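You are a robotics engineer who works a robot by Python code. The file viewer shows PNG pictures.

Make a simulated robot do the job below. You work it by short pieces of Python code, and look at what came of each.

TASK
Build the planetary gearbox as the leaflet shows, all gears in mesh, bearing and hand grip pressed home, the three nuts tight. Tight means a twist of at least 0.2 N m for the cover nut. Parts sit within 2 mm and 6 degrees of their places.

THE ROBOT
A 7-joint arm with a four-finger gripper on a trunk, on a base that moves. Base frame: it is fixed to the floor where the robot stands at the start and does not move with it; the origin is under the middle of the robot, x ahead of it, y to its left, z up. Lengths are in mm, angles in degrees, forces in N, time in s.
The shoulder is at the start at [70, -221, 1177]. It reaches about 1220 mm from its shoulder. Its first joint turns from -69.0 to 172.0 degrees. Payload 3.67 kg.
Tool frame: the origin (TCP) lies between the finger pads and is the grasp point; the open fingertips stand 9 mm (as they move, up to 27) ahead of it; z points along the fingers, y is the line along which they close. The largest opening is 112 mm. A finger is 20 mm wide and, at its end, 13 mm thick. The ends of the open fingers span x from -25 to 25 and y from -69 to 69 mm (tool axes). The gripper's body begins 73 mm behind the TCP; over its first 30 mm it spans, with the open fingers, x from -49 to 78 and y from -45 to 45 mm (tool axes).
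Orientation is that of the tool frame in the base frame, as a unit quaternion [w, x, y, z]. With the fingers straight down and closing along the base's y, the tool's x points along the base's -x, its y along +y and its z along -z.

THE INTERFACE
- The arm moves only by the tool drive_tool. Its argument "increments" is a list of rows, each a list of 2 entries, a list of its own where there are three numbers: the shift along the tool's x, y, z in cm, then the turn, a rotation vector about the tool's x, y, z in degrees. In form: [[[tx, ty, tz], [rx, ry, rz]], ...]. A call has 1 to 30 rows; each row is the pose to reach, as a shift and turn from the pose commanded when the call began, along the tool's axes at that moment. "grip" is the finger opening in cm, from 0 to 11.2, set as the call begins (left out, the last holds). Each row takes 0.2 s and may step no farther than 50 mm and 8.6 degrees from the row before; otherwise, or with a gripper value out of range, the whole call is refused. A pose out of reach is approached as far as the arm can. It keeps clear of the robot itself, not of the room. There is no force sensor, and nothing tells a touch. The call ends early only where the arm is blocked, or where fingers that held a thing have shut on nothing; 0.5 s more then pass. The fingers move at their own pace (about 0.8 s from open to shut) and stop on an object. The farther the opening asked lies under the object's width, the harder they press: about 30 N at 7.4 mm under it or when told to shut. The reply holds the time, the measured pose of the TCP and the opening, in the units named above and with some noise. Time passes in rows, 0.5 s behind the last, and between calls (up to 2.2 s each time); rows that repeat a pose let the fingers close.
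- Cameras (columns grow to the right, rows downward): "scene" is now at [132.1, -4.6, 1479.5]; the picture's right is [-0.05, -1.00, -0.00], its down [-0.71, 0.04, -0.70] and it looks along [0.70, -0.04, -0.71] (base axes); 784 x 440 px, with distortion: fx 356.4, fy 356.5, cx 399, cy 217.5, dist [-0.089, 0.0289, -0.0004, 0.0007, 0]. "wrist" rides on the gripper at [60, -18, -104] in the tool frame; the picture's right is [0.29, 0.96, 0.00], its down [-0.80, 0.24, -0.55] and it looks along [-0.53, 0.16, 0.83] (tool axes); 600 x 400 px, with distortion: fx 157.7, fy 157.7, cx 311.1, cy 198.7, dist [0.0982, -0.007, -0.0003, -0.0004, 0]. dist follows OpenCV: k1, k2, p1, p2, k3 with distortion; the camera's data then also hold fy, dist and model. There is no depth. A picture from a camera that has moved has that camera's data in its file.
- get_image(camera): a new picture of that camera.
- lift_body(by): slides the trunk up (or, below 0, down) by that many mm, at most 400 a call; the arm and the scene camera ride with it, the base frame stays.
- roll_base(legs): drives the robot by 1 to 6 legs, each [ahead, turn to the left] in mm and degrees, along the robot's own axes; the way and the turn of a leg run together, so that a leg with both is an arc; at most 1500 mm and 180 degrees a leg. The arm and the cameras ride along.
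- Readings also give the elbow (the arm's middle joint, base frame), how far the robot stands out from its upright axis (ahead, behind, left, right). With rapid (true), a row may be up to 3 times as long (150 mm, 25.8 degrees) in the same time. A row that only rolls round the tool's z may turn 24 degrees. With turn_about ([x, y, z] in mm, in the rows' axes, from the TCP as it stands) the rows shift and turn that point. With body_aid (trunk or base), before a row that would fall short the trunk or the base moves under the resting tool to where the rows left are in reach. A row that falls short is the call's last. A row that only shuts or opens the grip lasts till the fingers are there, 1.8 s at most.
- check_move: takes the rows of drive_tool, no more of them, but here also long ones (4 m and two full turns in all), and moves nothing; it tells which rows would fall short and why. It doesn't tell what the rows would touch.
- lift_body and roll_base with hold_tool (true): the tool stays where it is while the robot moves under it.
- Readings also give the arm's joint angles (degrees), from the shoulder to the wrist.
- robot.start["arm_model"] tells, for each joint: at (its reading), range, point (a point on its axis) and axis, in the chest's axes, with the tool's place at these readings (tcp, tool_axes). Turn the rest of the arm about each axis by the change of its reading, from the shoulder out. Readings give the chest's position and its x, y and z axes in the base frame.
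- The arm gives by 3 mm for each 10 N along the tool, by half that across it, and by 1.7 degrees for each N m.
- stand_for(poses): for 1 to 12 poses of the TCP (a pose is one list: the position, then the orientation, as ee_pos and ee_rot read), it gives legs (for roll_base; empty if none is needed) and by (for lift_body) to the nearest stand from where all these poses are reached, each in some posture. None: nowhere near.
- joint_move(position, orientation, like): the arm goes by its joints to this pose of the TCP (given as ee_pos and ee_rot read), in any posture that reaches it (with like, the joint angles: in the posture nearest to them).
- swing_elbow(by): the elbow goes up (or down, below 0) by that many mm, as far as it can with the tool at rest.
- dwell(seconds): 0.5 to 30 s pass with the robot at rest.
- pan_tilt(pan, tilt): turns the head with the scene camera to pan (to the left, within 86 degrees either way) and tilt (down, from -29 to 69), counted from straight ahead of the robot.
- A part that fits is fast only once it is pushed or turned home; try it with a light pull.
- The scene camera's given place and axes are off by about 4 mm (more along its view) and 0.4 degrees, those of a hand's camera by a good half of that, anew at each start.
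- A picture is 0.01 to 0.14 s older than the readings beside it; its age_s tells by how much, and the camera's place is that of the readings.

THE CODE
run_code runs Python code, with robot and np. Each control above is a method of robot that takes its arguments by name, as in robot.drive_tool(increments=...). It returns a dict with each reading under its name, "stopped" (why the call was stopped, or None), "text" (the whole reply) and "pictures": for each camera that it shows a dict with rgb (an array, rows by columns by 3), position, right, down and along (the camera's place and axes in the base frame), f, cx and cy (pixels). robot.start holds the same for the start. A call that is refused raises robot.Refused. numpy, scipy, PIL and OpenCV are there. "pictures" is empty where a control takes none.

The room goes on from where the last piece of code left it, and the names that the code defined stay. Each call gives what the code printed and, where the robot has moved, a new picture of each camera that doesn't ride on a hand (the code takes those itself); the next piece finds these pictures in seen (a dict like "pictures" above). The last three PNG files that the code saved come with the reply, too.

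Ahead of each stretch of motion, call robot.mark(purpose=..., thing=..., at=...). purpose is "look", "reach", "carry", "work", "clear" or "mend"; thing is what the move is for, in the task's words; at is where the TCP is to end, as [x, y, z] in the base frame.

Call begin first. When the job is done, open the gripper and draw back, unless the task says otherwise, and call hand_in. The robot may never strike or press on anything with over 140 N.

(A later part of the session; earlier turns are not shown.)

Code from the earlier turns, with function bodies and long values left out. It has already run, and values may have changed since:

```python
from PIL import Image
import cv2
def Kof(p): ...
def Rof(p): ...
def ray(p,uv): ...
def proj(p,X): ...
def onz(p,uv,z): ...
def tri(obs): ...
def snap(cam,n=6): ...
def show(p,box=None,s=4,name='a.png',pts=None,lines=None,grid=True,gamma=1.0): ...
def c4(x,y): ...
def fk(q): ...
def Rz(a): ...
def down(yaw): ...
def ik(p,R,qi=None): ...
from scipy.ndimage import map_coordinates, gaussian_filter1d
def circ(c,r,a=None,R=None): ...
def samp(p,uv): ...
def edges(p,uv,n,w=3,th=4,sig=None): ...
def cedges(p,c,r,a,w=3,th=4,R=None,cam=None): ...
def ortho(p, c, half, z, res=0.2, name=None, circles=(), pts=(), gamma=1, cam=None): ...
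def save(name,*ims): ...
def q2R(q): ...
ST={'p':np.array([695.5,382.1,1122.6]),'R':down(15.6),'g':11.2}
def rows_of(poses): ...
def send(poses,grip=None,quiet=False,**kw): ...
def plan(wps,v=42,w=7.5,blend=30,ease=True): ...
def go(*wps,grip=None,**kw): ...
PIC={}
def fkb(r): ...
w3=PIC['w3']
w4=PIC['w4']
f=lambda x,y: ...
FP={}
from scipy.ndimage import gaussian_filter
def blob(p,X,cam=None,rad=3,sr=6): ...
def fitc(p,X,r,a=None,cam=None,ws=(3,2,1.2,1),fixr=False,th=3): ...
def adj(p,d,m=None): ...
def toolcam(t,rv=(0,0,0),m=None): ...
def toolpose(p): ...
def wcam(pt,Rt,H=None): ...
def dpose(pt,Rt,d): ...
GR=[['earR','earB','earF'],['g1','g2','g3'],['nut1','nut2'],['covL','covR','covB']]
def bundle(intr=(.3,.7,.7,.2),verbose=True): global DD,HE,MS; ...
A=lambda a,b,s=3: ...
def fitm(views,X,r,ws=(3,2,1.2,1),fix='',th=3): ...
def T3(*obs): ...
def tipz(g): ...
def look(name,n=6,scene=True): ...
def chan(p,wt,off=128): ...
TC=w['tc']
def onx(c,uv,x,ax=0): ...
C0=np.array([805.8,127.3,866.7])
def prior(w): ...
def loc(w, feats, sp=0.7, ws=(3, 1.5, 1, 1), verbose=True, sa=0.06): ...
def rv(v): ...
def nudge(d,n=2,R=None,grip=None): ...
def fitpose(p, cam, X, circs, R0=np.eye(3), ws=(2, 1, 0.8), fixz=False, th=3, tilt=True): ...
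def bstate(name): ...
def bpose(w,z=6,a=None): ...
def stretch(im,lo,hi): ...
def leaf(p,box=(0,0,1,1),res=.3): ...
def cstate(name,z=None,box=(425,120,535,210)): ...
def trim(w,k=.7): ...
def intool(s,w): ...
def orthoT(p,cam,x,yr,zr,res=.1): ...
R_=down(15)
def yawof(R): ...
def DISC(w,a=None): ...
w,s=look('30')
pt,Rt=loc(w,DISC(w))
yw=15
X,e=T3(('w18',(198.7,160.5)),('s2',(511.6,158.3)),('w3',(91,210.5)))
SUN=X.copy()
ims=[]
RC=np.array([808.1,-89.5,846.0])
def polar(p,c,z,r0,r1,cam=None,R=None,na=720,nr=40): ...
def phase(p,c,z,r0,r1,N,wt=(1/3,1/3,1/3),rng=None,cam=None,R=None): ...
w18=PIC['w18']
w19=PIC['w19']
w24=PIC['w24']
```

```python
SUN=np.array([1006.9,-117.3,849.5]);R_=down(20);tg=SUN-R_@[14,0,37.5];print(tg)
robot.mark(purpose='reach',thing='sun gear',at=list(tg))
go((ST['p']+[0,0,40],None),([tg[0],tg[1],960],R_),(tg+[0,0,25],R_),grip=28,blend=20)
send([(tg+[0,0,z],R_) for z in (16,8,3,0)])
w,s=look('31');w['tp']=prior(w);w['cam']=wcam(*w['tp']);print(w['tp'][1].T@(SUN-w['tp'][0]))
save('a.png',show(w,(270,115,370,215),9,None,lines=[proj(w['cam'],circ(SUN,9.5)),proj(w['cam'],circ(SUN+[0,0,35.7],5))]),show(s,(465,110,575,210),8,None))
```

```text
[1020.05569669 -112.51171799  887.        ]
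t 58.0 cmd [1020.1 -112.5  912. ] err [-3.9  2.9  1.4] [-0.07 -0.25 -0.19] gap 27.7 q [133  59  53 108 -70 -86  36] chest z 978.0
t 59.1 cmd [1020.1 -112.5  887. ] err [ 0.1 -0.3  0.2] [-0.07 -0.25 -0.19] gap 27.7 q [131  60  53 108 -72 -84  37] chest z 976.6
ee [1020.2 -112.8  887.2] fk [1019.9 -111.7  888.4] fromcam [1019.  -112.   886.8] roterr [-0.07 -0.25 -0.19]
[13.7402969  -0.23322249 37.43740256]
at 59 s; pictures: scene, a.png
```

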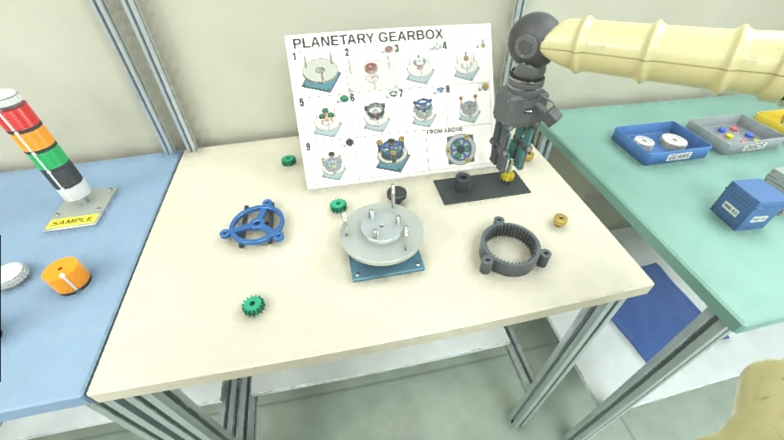

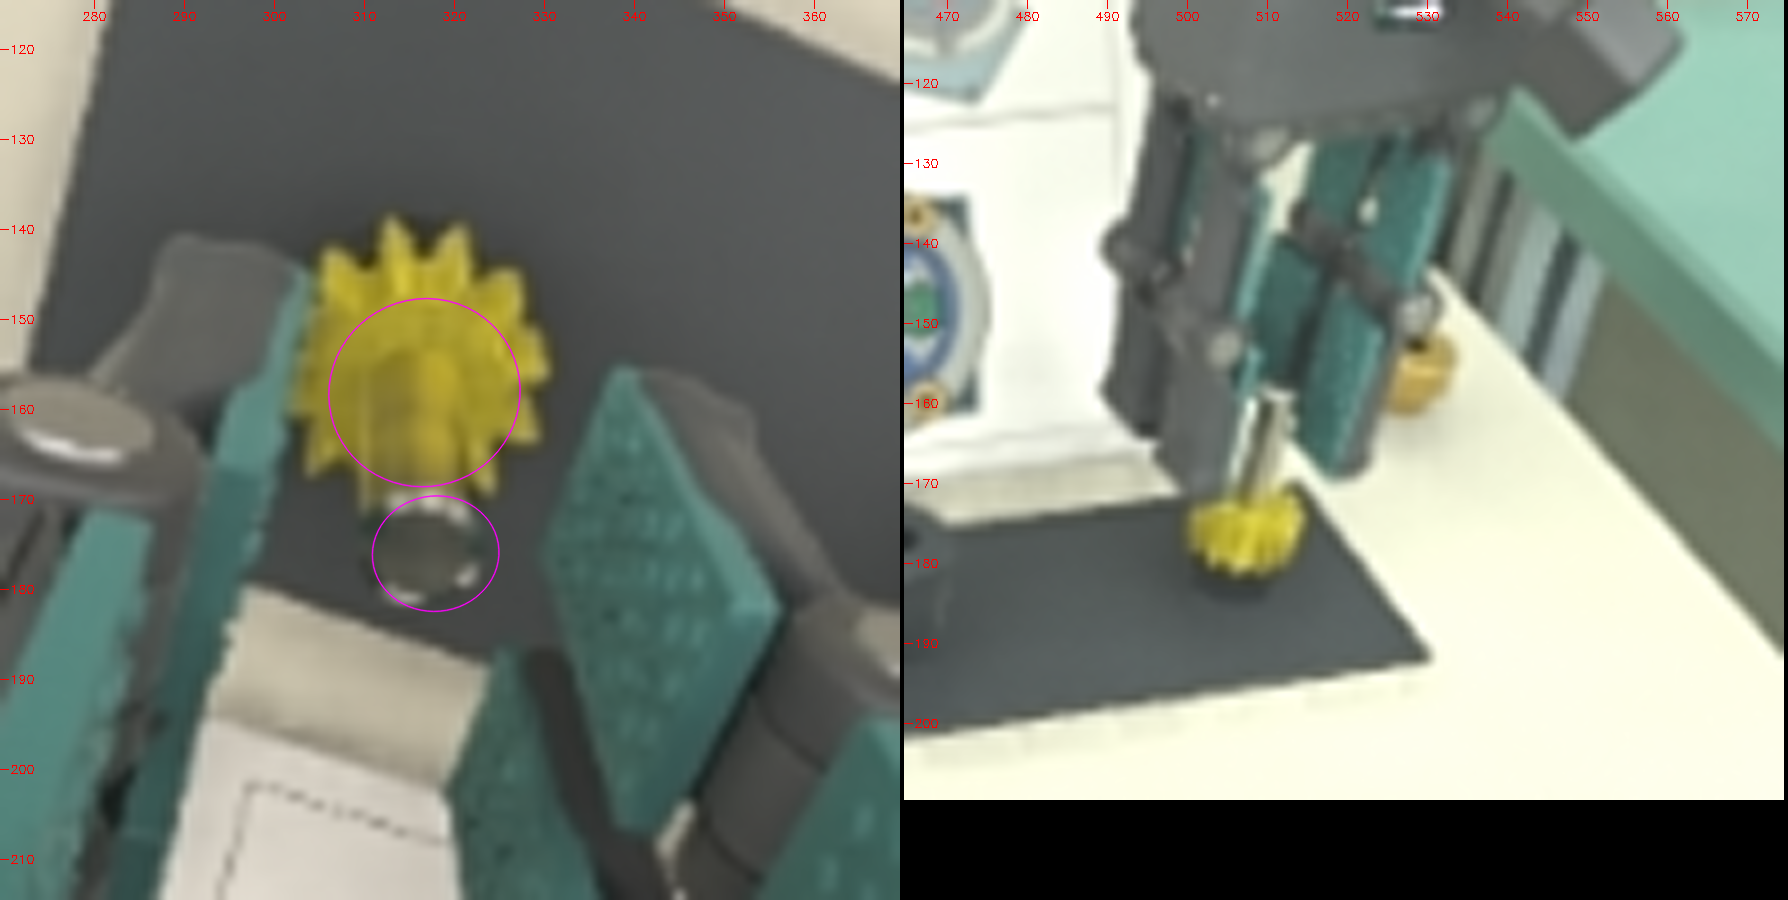

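```python
import itertools
def fingermask(g,dil=1.2,S=4):
    m=np.zeros((400*S,600*S),np.uint8);t=tipz(g)
    for sx in(1,-1):
        for sy in(1,-1):
            B=[[(g/2,t+1),(g/2+13.5,t+1),(g/2+6,t+4),(g/2,t-42),(g/2+14,t-42)],[(g/2+13+8.5*np.cos(a),t-48+8.5*np.sin(a)) for a in np.arange(0,6.3,.6)],[(g/2+3,t-52),(g/2+21,t-52),(18,-75),(42,-75)]]
            for b in B:
                uv=proj(TC,[[sx*x,sy*y,z] for x in(4,26) for y,z in b])
                cv2.fillConvexPoly(m,cv2.convexHull(np.round((uv+.5)*S-.5).astype(np.int32)),1)
    k=int(dil*S)*2+1;m=cv2.dilate(m,np.ones((k,k),np.uint8))
    m=cv2.resize(m.astype(np.float32),(600,400),interpolation=cv2.INTER_AREA)>.3;m[252:]=True
    return m
def gearpolys(N,ph,T=14,c=3.5):
    rp=N;rr=rp-2.5;rt=rp+2;out=[]
    for d in np.r_[0,c/3,2*c/3,np.linspace(c,T-c,9),T-2*c/3,T-c/3,T]:
        k=min(1,min(d,T-d)/c);rm=rr+(rt-rr)*k
        rs=np.linspace(rr,rm,4);hw=np.interp(rs,[rr,rp,rt],[1.7,1.3,.35])*(.4+.6*k)
        r=np.r_[rs,rs[::-1]];a=np.r_[-hw/rs,(hw/rs)[::-1]]
        aa=(np.radians(ph)+np.arange(N)[:,None]*2*np.pi/N+a).ravel();r=np.tile(r,N)
        out.append(np.c_[r*np.cos(aa),r*np.sin(aa),0*r-d])
    return out
def gearfit(p,cam,X,N,ph,feat,mask=None,Rg=np.eye(3),free='xyp',T=14,c=3.5,sig=.7,ret=False):
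    # X: centre of the top face; Rg: gear axes (z up) in the camera's frame
    S=6;uv=proj(cam,np.vstack([circ(X,N+5,R=Rg),circ(X+Rg@[0,0,-T],N+5,R=Rg)]));x0,y0=np.maximum(uv.min(0).astype(int),0);x1,y1=np.minimum(uv.max(0).astype(int)+2,p['rgb'].shape[1::-1])
    F=feat(p['rgb'][y0:y1,x0:x1]);ok=np.ones(F.shape,bool) if mask is None else ~mask[y0:y1,x0:x1]
    v=np.r_[X,ph,0,0,T,c].astype(float);fr=['xyzpabTc'.index(k) for k in free]
    def ren(u):
        m=np.zeros(((y1-y0)*S,(x1-x0)*S),np.uint8);R=rv([u[4],u[5],0])@Rg
        for P_ in gearpolys(N,u[3],u[6],u[7]):
            q=(proj(cam,P_@R.T+u[:3])-[x0,y0]+.5)*S-.5;cv2.fillPoly(m,[np.round(q*16).astype(np.int32)],255,cv2.LINE_8,4)
        return gaussian_filter(cv2.resize(m.astype(np.float32)/255,(x1-x0,y1-y0),interpolation=cv2.INTER_AREA),sig)
    res=lambda u:(ren(u)-F)[ok]
    st=np.array([.2,.2,.5,.8,1,1,.5,.5])
    def gn(v,fr,n):
        for it in range(n):
            r=res(v);J=np.array([(res(v+np.eye(8)[i]*st[i])-res(v-np.eye(8)[i]*st[i]))/2 for i in fr]).T;W=1/(1+(r/.4)**2)
            v=v.copy();v[fr]-=np.clip(np.linalg.solve(J.T@(J*W[:,None])+1e-4*np.eye(len(fr)),J.T@(r*W)),-4,4)*st[fr]
        return v
    if 'x' in free: v=gn(v,[0,1],6)
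    cs=[(np.sum(res(v+np.eye(8)[3]*d)**2),d) for d in np.arange(12)*30/N];v[3]+=min(cs)[1]
    v=gn(v,fr,10);v[3]%=360/N
    dbg=np.stack([F,ren(v),ren(v)],-1)*np.where(ok,1,.3)[...,None];dbg=cv2.resize((np.clip(dbg,0,1)*255).astype(np.uint8),None,fx=10,fy=10,interpolation=cv2.INTER_CUBIC)
    print('gear',np.round(v,2),'rms',round(float(np.sqrt(np.mean(res(v)**2))),3),'phase contrast',round(max(cs)[0]/min(cs)[0],2))
    return v,dbg
YEL=lambda c:np.clip((c[...,1]-c[...,2]-15)/95,0,1)
w=PIC['w31'];m=fingermask(27.7);m[166:,306:322]=True
v,d1=gearfit(w,w['cam'],SUN,12,14,YEL,m)
v,d2=gearfit(w,w['cam'],SUN,12,14,lambda c:np.clip((c[...,0]-75)/85,0,1),m)
v2,d3=gearfit(w,w['cam'],SUN,12,14,lambda c:np.clip((c[...,0]-75)/85,0,1),m,free='xypc')
print(w['tp'][1].T@(v[:3]-w['tp'][0]),onx(TC,(316.8,175.6),1.7,2))
save('a.png',d1,d2,d3)
```

```text
gear [1007.56 -118.58  849.5    13.9     0.      0.     14.      3.5 ] rms 0.121 phase contrast 3.17
gear [1007.41 -118.41  849.5    14.81    0.      0.     14.      3.5 ] rms 0.11 phase contrast 5.36
gear [1007.55 -118.44  849.5    14.88    0.      0.     14.      2.02] rms 0.101 phase contrast 5.36
[13.63942685 -1.4462879  37.44094393] [13.83746179 -1.22132086  1.7       ]
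at 59 s; pictures: a.png
```

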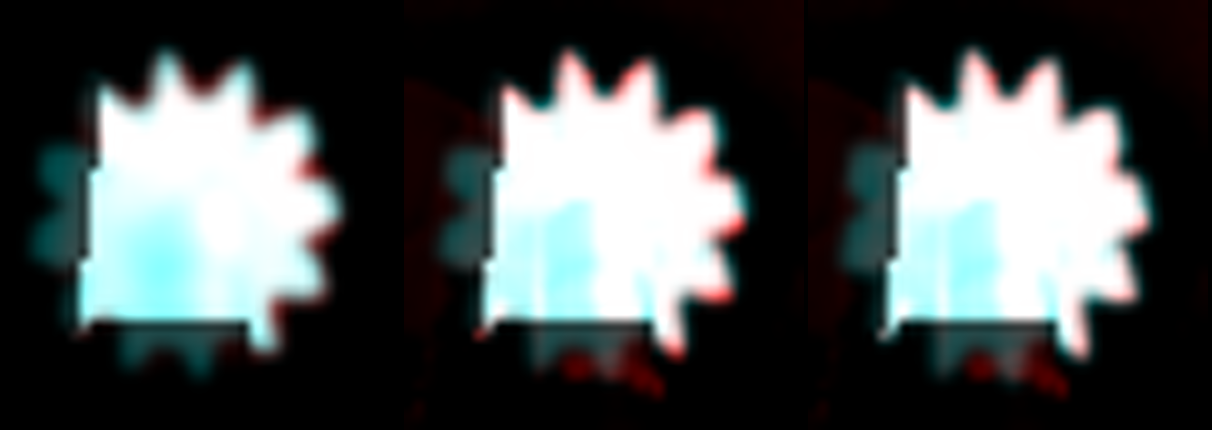

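```python
trim(w,.5)
nudge(R_@[0,-1.3,0],n=2,R=R_,grip=16)
send([(ST['p'],R_)]*2,grip=0)
w=look('32',scene=False);w['tp']=prior(w);zin=w['tp'][0][2]-849.5;print(zin)
robot.mark(purpose='carry',thing='sun gear',at=[819.3,129.5,929])
p0=ST['p'].copy()
send([(p0+[0,0,z],R_) for z in (2,5,9,13,18,25)])
w,s=look('33');w['tp']=prior(w);w['cam']=wcam(*w['tp'])
RG_=np.diag([-1.,1,-1])
ds=[]
for n in('w32','w33'):
    m=fingermask(10);m[160:,306:322]=True
    v,d=gearfit(PIC[n],TC,[13.7,0,zin],12,24.5,lambda c:np.clip((c[...,0]-75)/75,0,1),m,Rg=RG_,c=2.5);ds.append(d)
save('a.png',show(w,(270,115,370,215),9,None),show(s,(465,110,575,210),8,None),np.vstack(ds))
```

```text
t 59.6 cmd [1020.5 -113.7  887. ] err [ 0.1  0.4 -0.3] [-0.07 -0.25 -0.19] gap 15.7 q [131  60  53 108 -72 -84  37] chest z 976.6
t 60.4 cmd [1020.5 -113.7  887. ] err [-0.9  0.1  0.6] [ 0.04 -0.23 -0.19] gap 9.8 q [131  60  53 108 -72 -84  37] chest z 976.7
ee [1019.6 -113.6  887.6] fk [1020.3 -113.1  886.8] fromcam [1019.1 -112.4  886.2] roterr [-0.   -0.19 -0.15]
37.381164606715174
t 61.9 cmd [1020.5 -113.7  912. ] err [-1.   1.5  0. ] [ 0.06 -0.34 -0.19] gap 9.8 q [133  59  53 107 -70 -85  36] chest z 976.7
ee [1019.5 -112.2  912. ] fk [1020.  -112.3  911.9] fromcam [1020.3 -112.6  911.1] roterr [-0.01 -0.32 -0.24]
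gear [13.9  -0.69 37.38 23.55  0.    0.   14.    2.5 ] rms 0.075 phase contrast 11.68
gear [14.16 -0.66 37.38 23.99  0.    0.   14.    2.5 ] rms 0.081 phase contrast 10.01
at 62 s; pictures: scene
```

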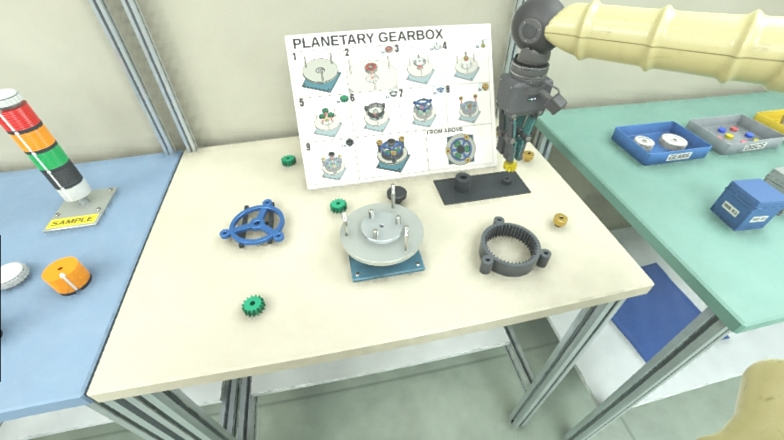

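```python
_save=save
def save(name,*ims):
    h=max(i.shape[0] for i in ims);im=np.hstack([np.pad(i,((0,h-i.shape[0]),(0,4),(0,0))) for i in ims])
    k=1900/max(im.shape[:2])
    if k<1: im=cv2.resize(im,None,fx=k,fy=k,interpolation=cv2.INTER_AREA)
    Image.fromarray(im).save(name)
w30=PIC['w30'];PINS=lambda a0,z=894:circ([C0[0],C0[1],z],27,a0+np.array([0,120,240]))
save('b.png',ortho(w30,C0,36,893.5,.08,cam=w30['cam'],circles=[(q,4) for q in PINS(45.1)]),ortho(w30,C0,36,876.7,.08,cam=w30['cam'],circles=[(q,4) for q in PINS(45.1)]))
R_=down(9);tg=np.array([805.5,127.2,876.7])-R_@[14.2,0,37.4+14];print(tg)
go((ST['p']+[0,0,80],None),([tg[0],tg[1],992],R_),(tg+[0,0,32],R_),blend=30)
send([(tg+[0,0,z],R_) for z in (24,18,15)])
w,s=look('34');pt,Rt=loc(w,DISC(w,np.r_[A(75,290),A(-8,10)]));print(pt-ST['p'])
m=fingermask(10);m[160:,306:322]=True
v,d=gearfit(w,TC,[14,0,zin],12,24.5,YEL,m,Rg=RG_,c=2.5)
save('a.png',show(w,(260,105,370,215),8,None,lines=[proj(TC,circ([14.2,0,1.7],5)),proj(TC,circ([14.2,0,37.4],9.5))]),show(s,(330,160,440,285),7,None))
```

```text
[819.52517444 129.4213694  928.1       ]
t 64.8 cmd [819.5 129.4 960.1] err [-2.2  0.7  0. ] [0.1  0.24 0.18] gap 9.8 q [138  38  61 122 -56 -75  77] chest z 976.6
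t 65.6 cmd [819.5 129.4 943.1] err [0.4 0.3 0.7] [-0.02  0.23  0.18] gap 9.8 q [136  38  61 123 -58 -74  78] chest z 978.1
ee [819.9 129.7 943.8] fk [818.  130.3 943.7] fromcam [820.5 129.1 942.2] roterr [0.17 0.23 0.15]
loc [819.51 129.29 943.21] d [-0.67 -0.09  0.23 -0.    0.01 -0.  ] res 0.11 73
[-0.01755825 -0.12642774  0.11220233]
gear [12.56 -0.04 37.38 25.11  0.    0.   14.    2.5 ] rms 0.09 phase contrast 4.33
at 66 s; pictures: scene, b.png, a.png
```

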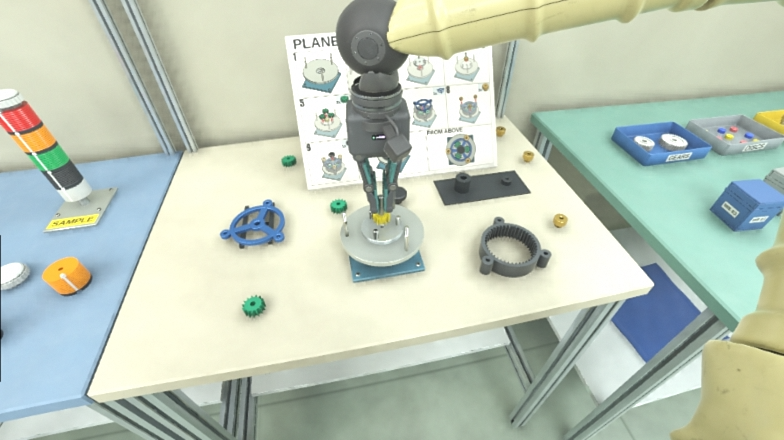

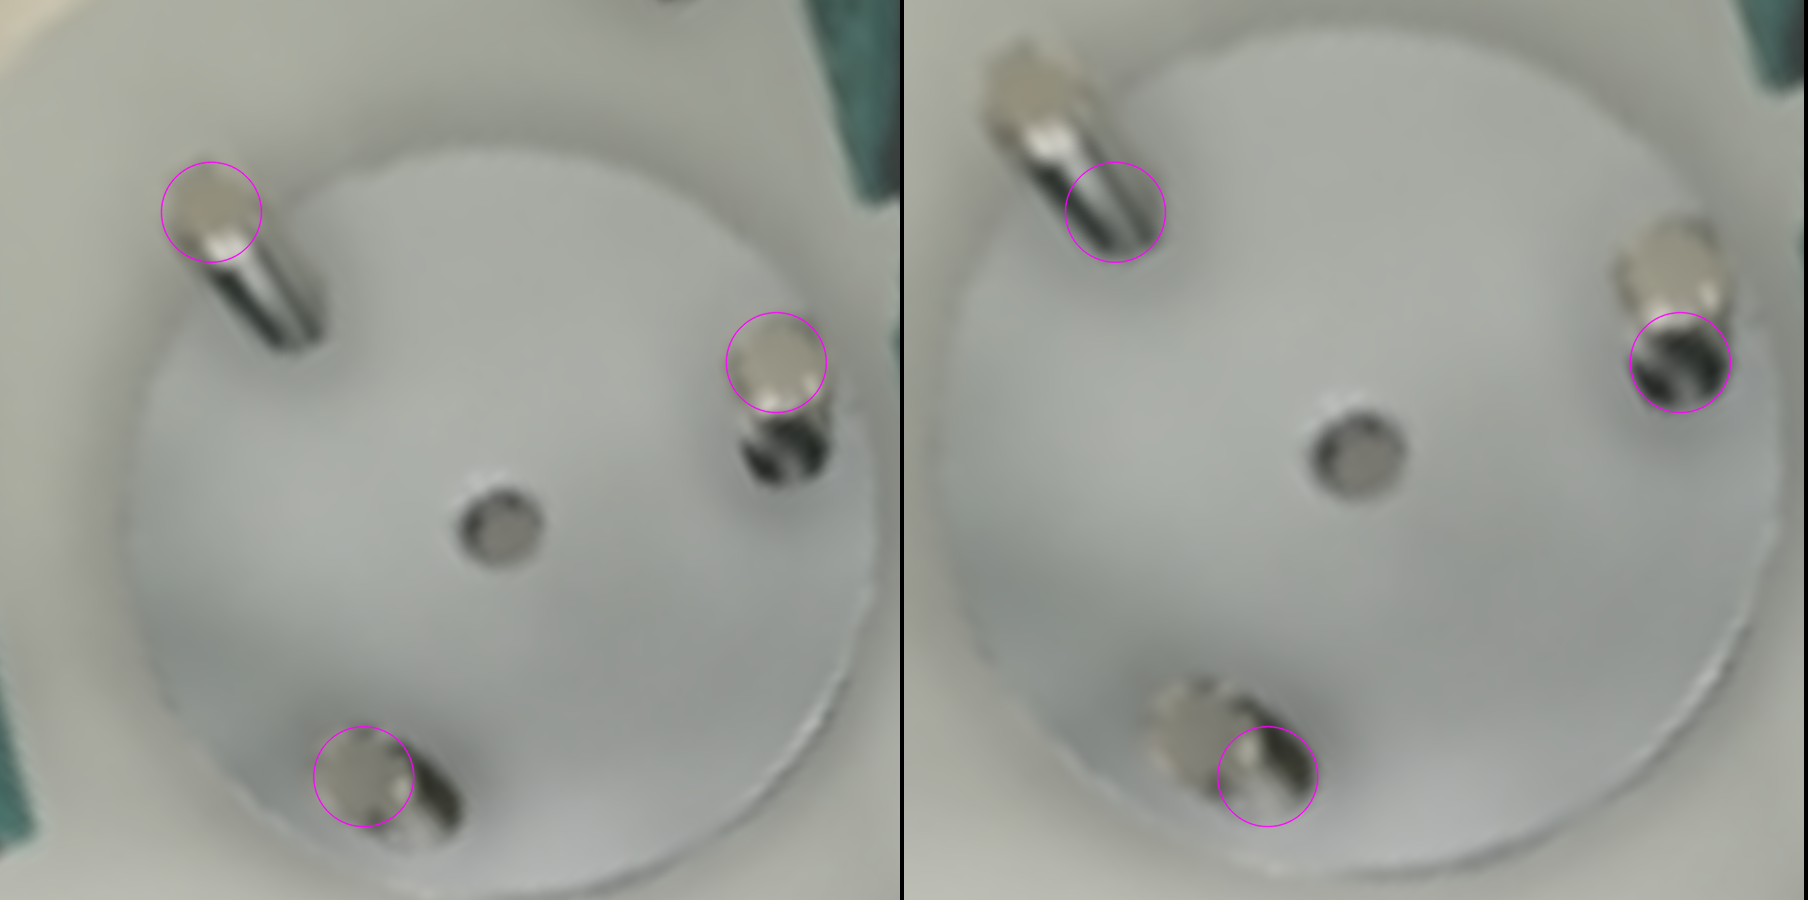

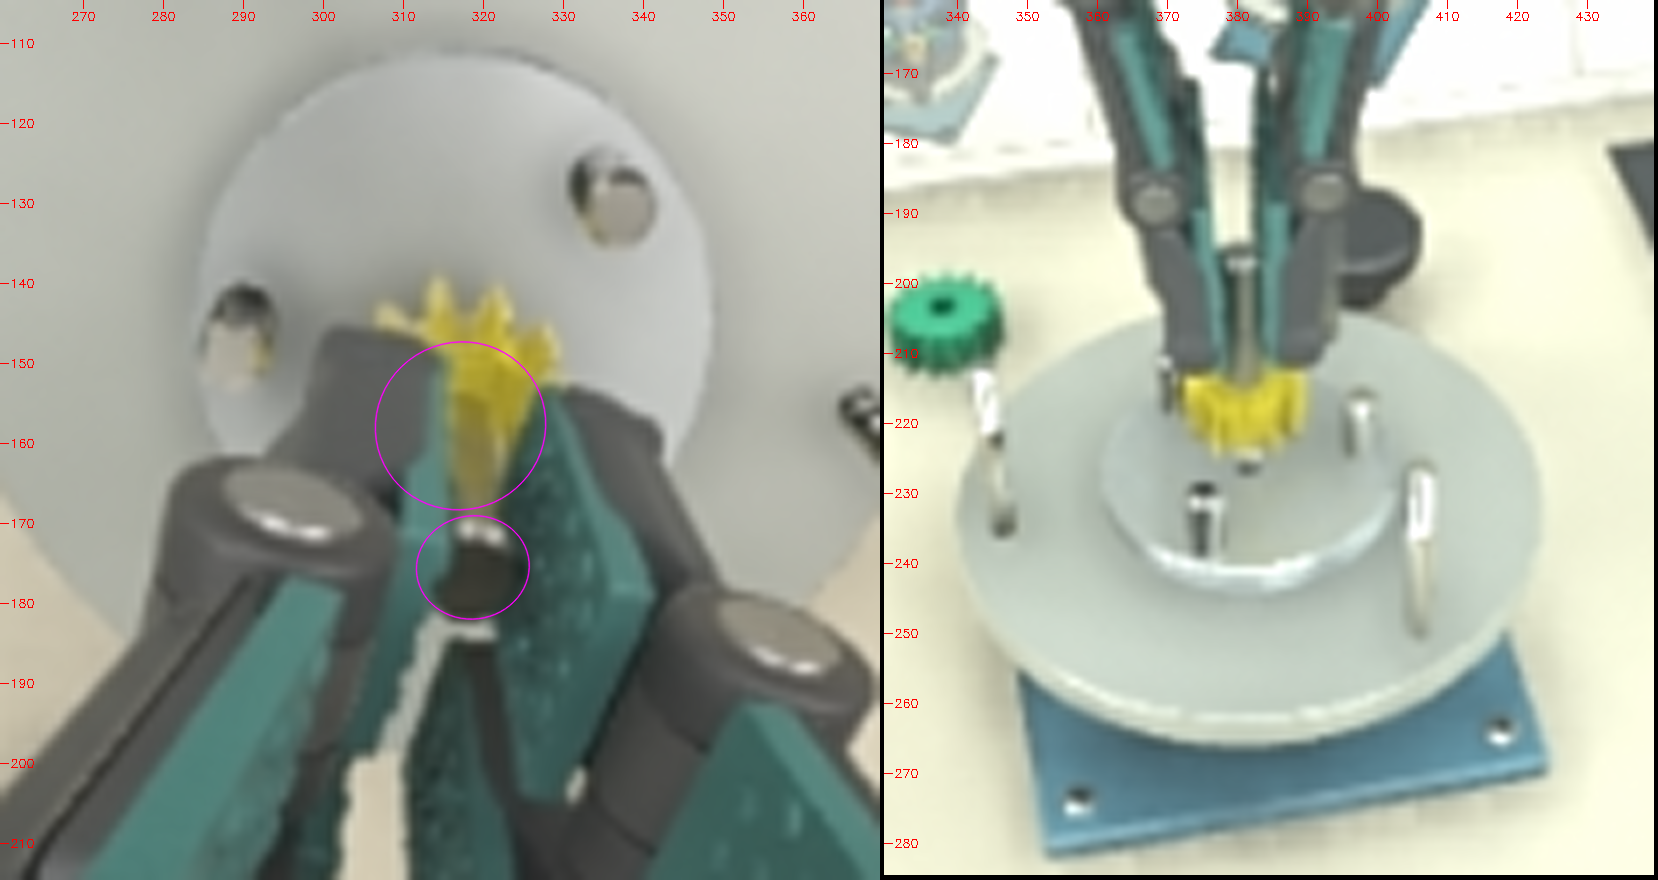

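```python
v,d=gearfit(w,TC,[14,0,zin],12,24.5,lambda c:np.clip((150-c[...,2])/80,0,1),m,Rg=RG_,c=2.5)
save('a.png',*[show(PIC[n],(298,132,340,190),14,None,lines=[proj(TC,circ([14.2,0,1.7],5)),proj(TC,circ([14.2,0,48.4],14))]) for n in('w32','w33','w34')])
s33=PIC['s33'];pt3,Rt3=PIC['w33']['tp']
save('b.png',show(s33,(492,150,528,190),18,None,pts=proj(s33['cam'],[pt3+Rt3@[14.2,0,z] for z in(51.4,56.4,61.4)])),show(s,(362,195,400,235),18,None,pts=proj(s['cam'],[pt+Rt@[14.2,0,z] for z in(1.7,51.4,56.4,61.4)]+[C0+[0,0,10]])))
```

```text
gear [12.83 -1.09 37.38 24.62  0.    0.   14.    2.5 ] rms 0.108 phase contrast 2.01
at 66 s; pictures: a.png, b.png
```

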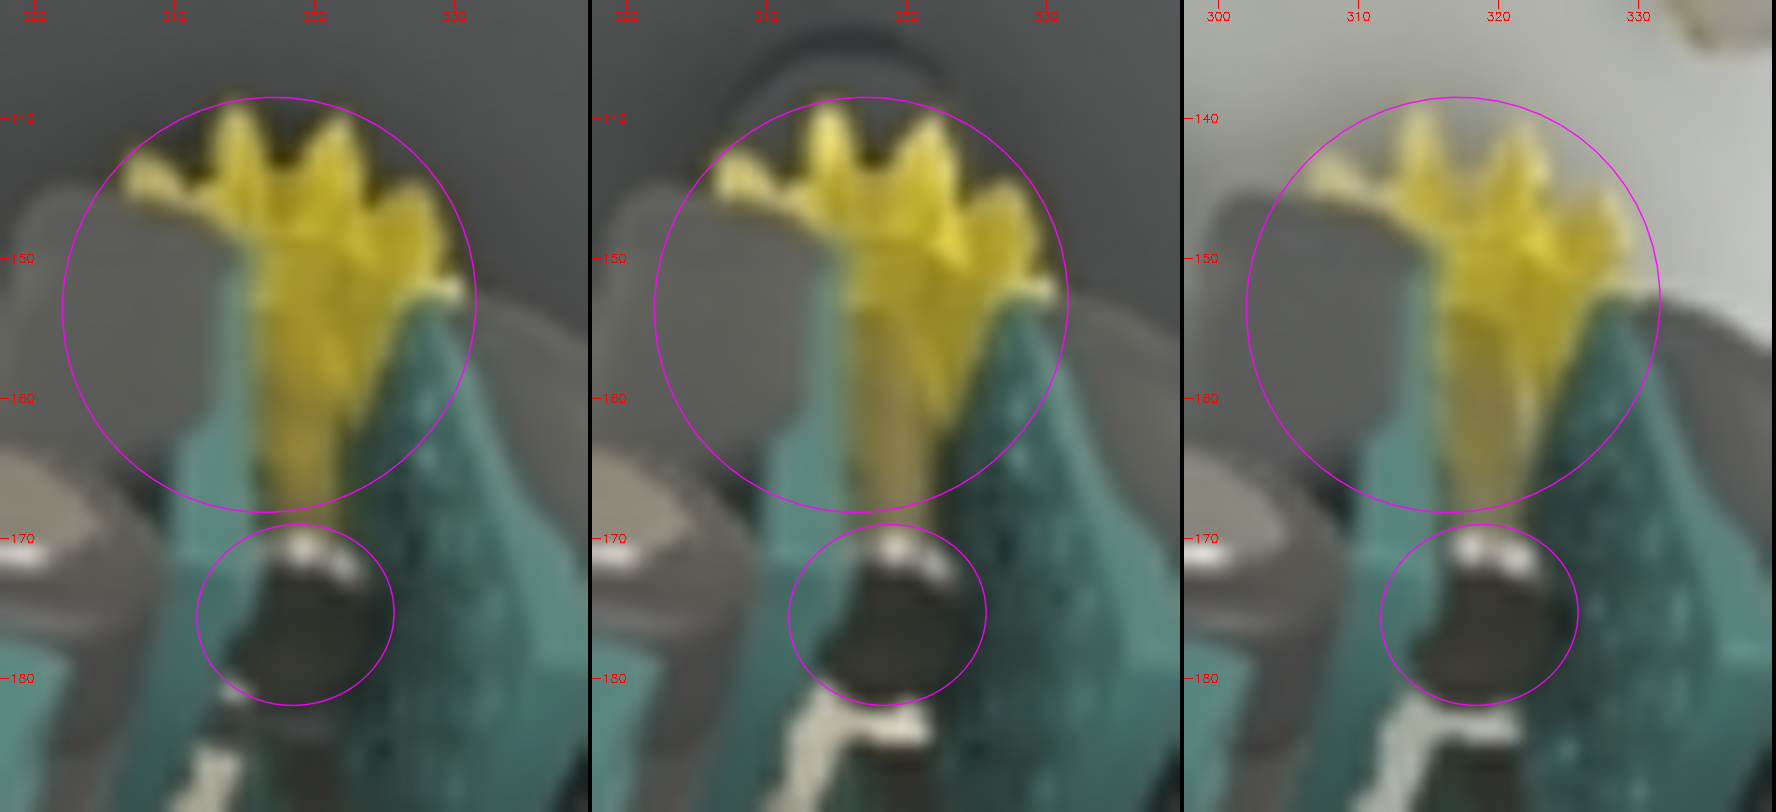

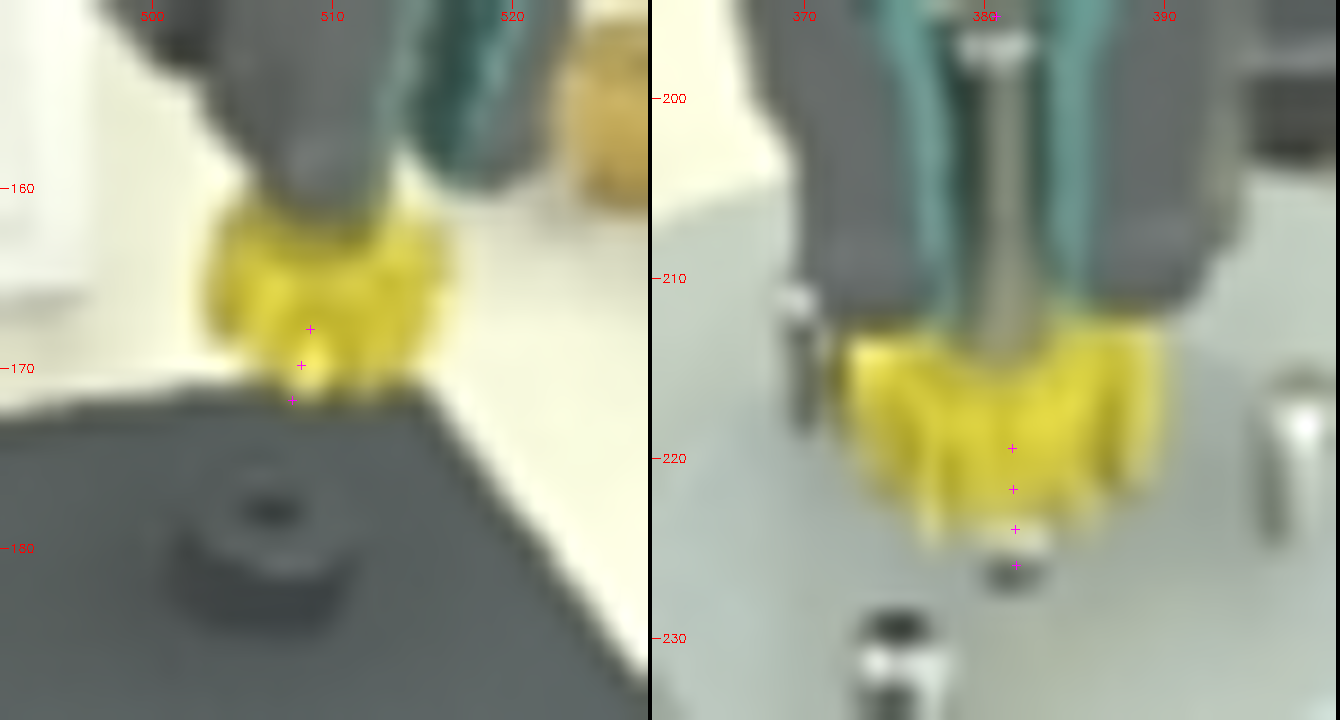

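```python
trim(w,.5)
AXC=np.array([805.5,127.1])
R_=down(6.5);tg=np.r_[AXC,876.7]-R_@[13.8,-.2,51.4];print(tg)
send([(tg+[0.1,0.1,z],R_) for z in (13,11,9,7,5)])
def sstate(name):
    w,s=look(name);pt,Rt=loc(w,DISC(w,np.r_[A(75,290),A(-8,10)]));print('cmd err',pt-ST['p'],'pilot',pt+Rt@[13.8,-.2,51.4]-np.r_[AXC,876.7])
    save('a.png',show(w,(298,132,340,190),14,None,lines=[proj(TC,circ([14.2,0,1.7],5)),proj(TC,circ([14.2,0,48.4],14))]),show(s,(330,160,440,285),7,None))
    return w,s,pt
w,s,pt=sstate('35')
```

```text
[819.18865097 128.86091872 928.1       ]
t 66.8 cmd [819.3 129.  933.1] err [0.3 0.2 1.6] [ 0.13 -0.22  0.27] gap 9.8 q [137  38  60 124 -59 -73  80] chest z 978.0
ee [819.6 129.2 934.7] fk [818.6 129.7 935.3] fromcam [819.2 128.9 934.5] roterr [ 0.23 -0.35  0.19]
loc [820.16 128.99 934.47] d [ 0.75 -0.07 -0.11 -0.   -0.01  0.  ] res 0.1 73
cmd err [0.87241601 0.02813472 1.36831313] pilot [1.30054691 0.28578687 6.27689599]
at 67 s; pictures: scene, a.png
```

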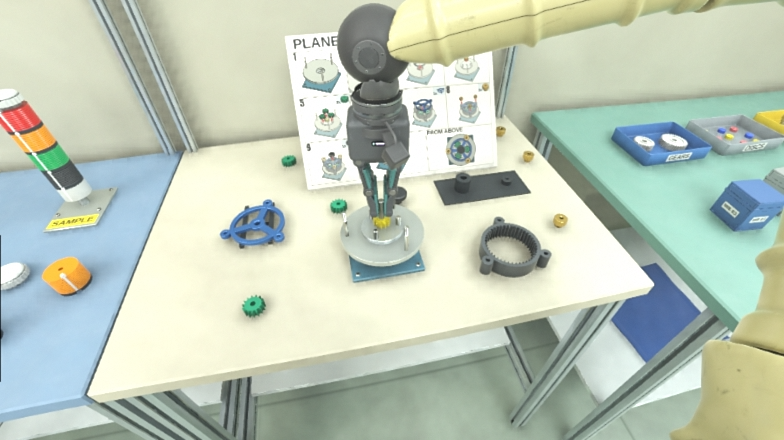

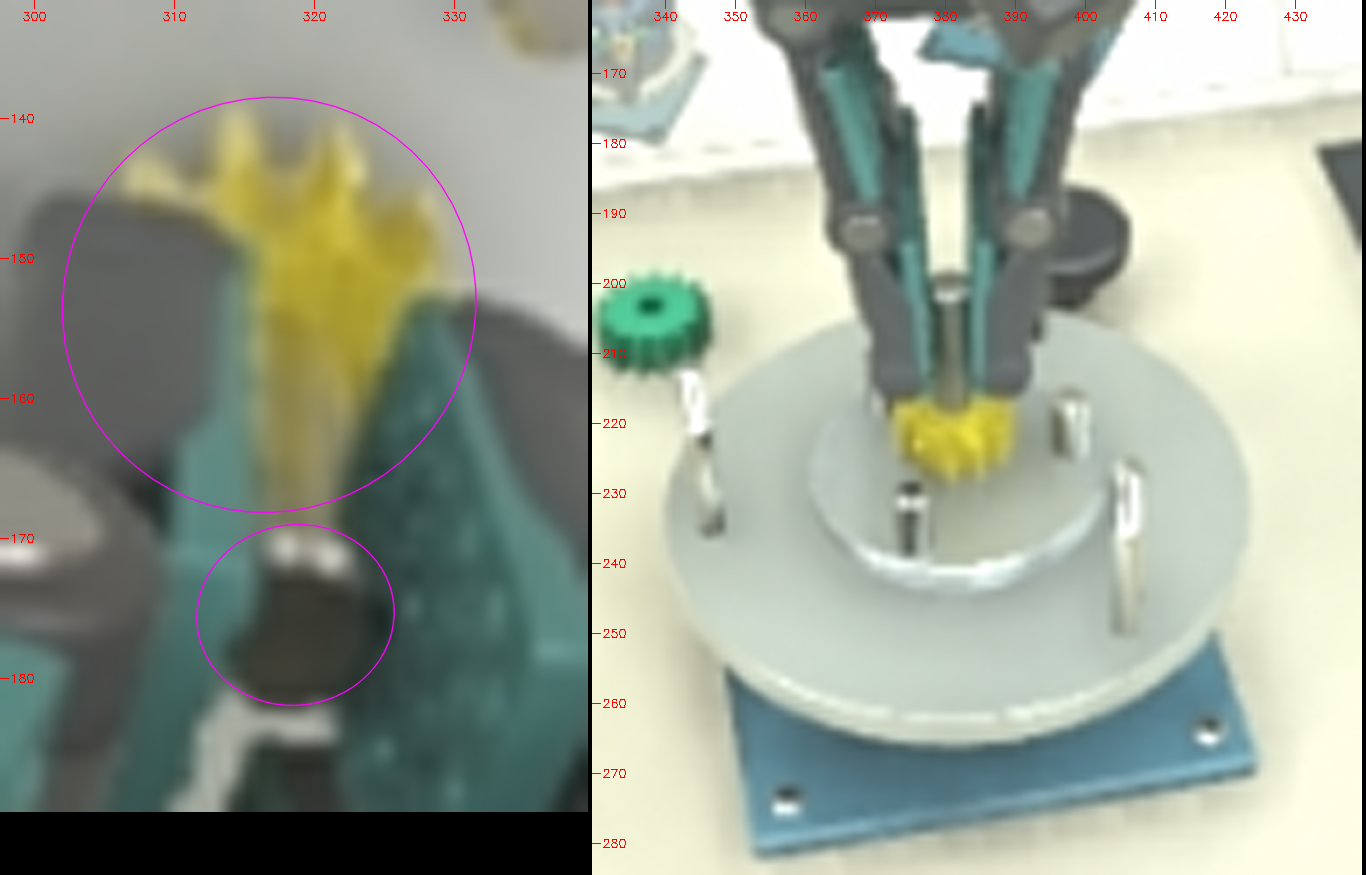

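```python
ST['R']=rv([.1,-.15,.1])@ST['R']
p0=ST['p'].copy()
send([(p0+d,R_) for d in np.array([[-.9,-.2,0],[-1.1,-.25,-.8],[-1.1,-.25,-2],[-1.1,-.25,-3.2]])])
w,s,pt=sstate('36')
```

```text
t 67.8 cmd [818.2 128.7 929.9] err [0.9 0.7 0.7] [ 0.09  0.35 -0.31] gap 9.8 q [136  38  59 124 -59 -73  81] chest z 978.1
ee [819.1 129.4 930.6] fk [818.3 130.1 932.2] fromcam [819.1 128.8 930.9] roterr [ 0.08  0.4  -0.37]
loc [819.96 128.76 931.16] d [ 0.85 -0.33  0.39 -0.   -0.01  0.  ] res 0.1 73
cmd err [1.76904333 0.0496137  1.25565971] pilot [0.41152431 0.05784238 3.14702015]
at 68 s; pictures: scene, a.png
```

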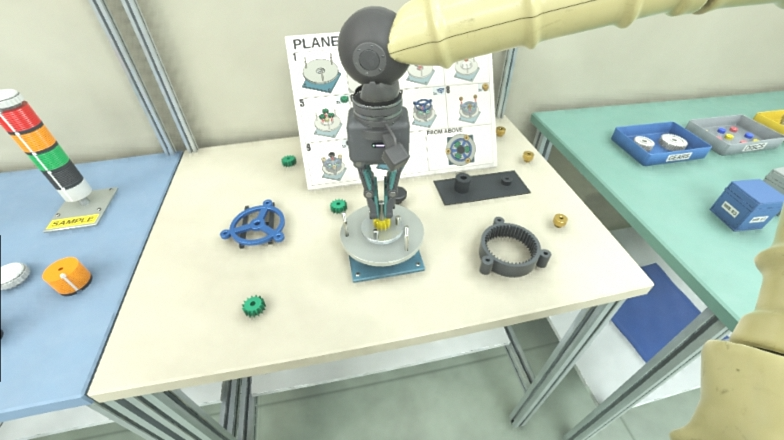

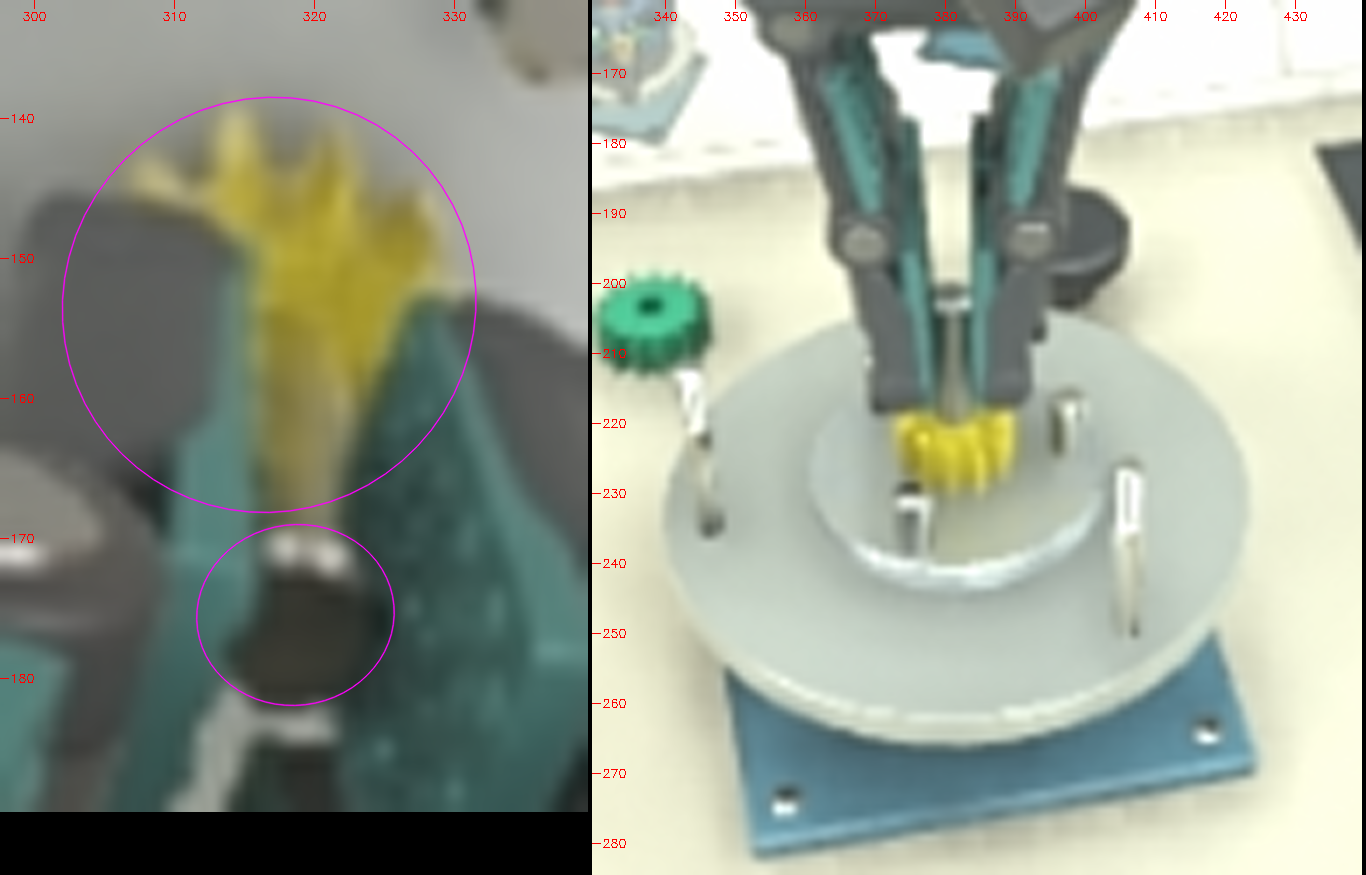

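```python
p0=ST['p'].copy()
send([(p0+d,R_) for d in np.array([[0,0,-1.5],[0,0,-3],[0,0,-4.5],[0,0,-5.5]])])
w,s,pt=sstate('37')
```

```text
t 68.7 cmd [818.2 128.7 924.4] err [0.5 1.  5.6] [ 0.22  0.13 -0.31] gap 9.8 q [136  38  59 124 -59 -72  81] chest z 978.2
ee [818.7 129.7 930. ] fk [816.8 129.9 930.3] fromcam [817.6 128.6 929.9] roterr [ 0.18 -0.01 -0.37]
loc [818.9  128.61 929.37] d [ 0.73 -0.52 -0.57 -0.   -0.01  0.  ] res 0.14 74
cmd err [ 0.71558723 -0.10089502  4.97073936] pilot [-0.28325759 -0.00290316  1.26253465]
at 69 s; pictures: scene, a.png
```

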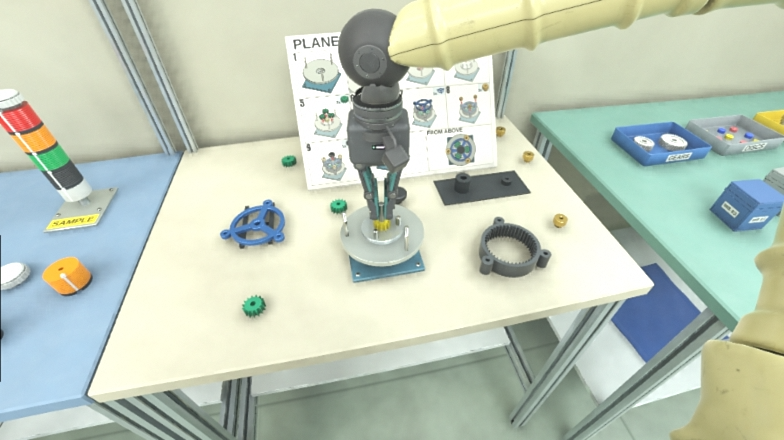

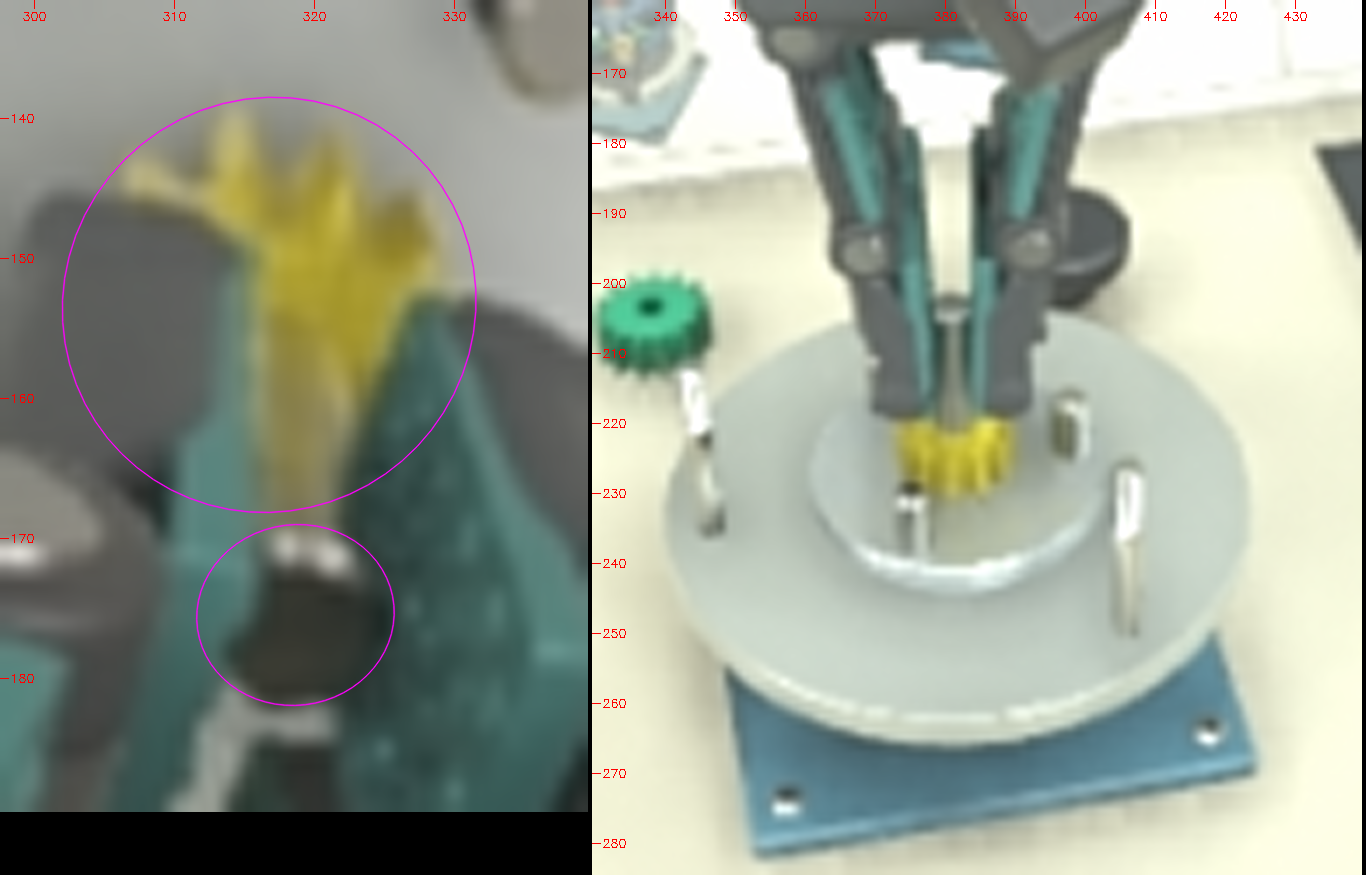

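```python
h=onx(s33['cam'],(506.6,178),1007.2);print('holder top',h,'-> seat top',876.7+849.5-h[2])
robot.mark(purpose='clear',thing='sun gear',at=[819,128.7,968])
send([([818.6,128.7,928.3],R_)])
send([([818.6,128.7,929.5],R_)],grip=46)
go(([818.6,128.7,968],R_))
w,s=look('38');pt,Rt=loc(w,DISC(w,np.r_[A(95,250),A(-8,22)]))
m=fingermask(46)
SUNC=np.r_[AXC,892.]
def shaftmask(w,m):
    uv=proj(w['cam'],np.vstack([circ(SUNC,5.6),circ(SUNC+[0,0,36],5.6)]));k=np.zeros(m.shape,np.uint8);cv2.fillConvexPoly(k,cv2.convexHull(np.round(uv).astype(np.int32)),1);return m|(k>0)
v,d=gearfit(w,w['cam'],SUNC,12,0,lambda c:np.clip((c[...,1]-c[...,2]-15)/70,0,1),shaftmask(w,m),c=3)
save('a.png',ortho(w,C0,36,892,.08,cam=w['cam'],circles=[(q,4) for q in PINS(45.1)]+[(SUNC,9.5)]),show(s,(330,160,440,285),7,None,pts=proj(s['cam'],SUNC+[0,0,35.7])),d)
```

```text
holder top [1007.2        -118.22240135  833.62286135] -> seat top 892.5771386470589
t 69.3 cmd [818.6 128.7 928.3] err [-0.5 -0.8  1.8] [ 0.11  0.12 -0.31] gap 9.8 q [136  38  60 124 -59 -73  81] chest z 977.1
t 69.9 cmd [818.6 128.7 929.5] err [-1.  -1.   2.1] [-0.24  0.1   0.15] gap 45.4 q [136  38  60 124 -59 -73  81] chest z 977.4
t 71.1 cmd [818.6 128.7 968. ] err [ 0.8 -1.1  0.1] [-0.24  0.1   0.15] gap 45.4 q [138  38  61 122 -56 -76  79] chest z 977.1
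ee [819.4 127.6 968.1] fk [818.3 128.2 968.6] fromcam [818.7 128.8 967.4] roterr [-0.19  0.17  0.09]
loc [819.55 128.34 967.87] d [ 0.49  0.16  0.09  0.   -0.01 -0.  ] res 0.1 61
gear [806.09 126.65 892.     1.83   0.     0.    14.     3.  ] rms 0.065 phase contrast 7.86
at 71 s; pictures: scene, a.png
```

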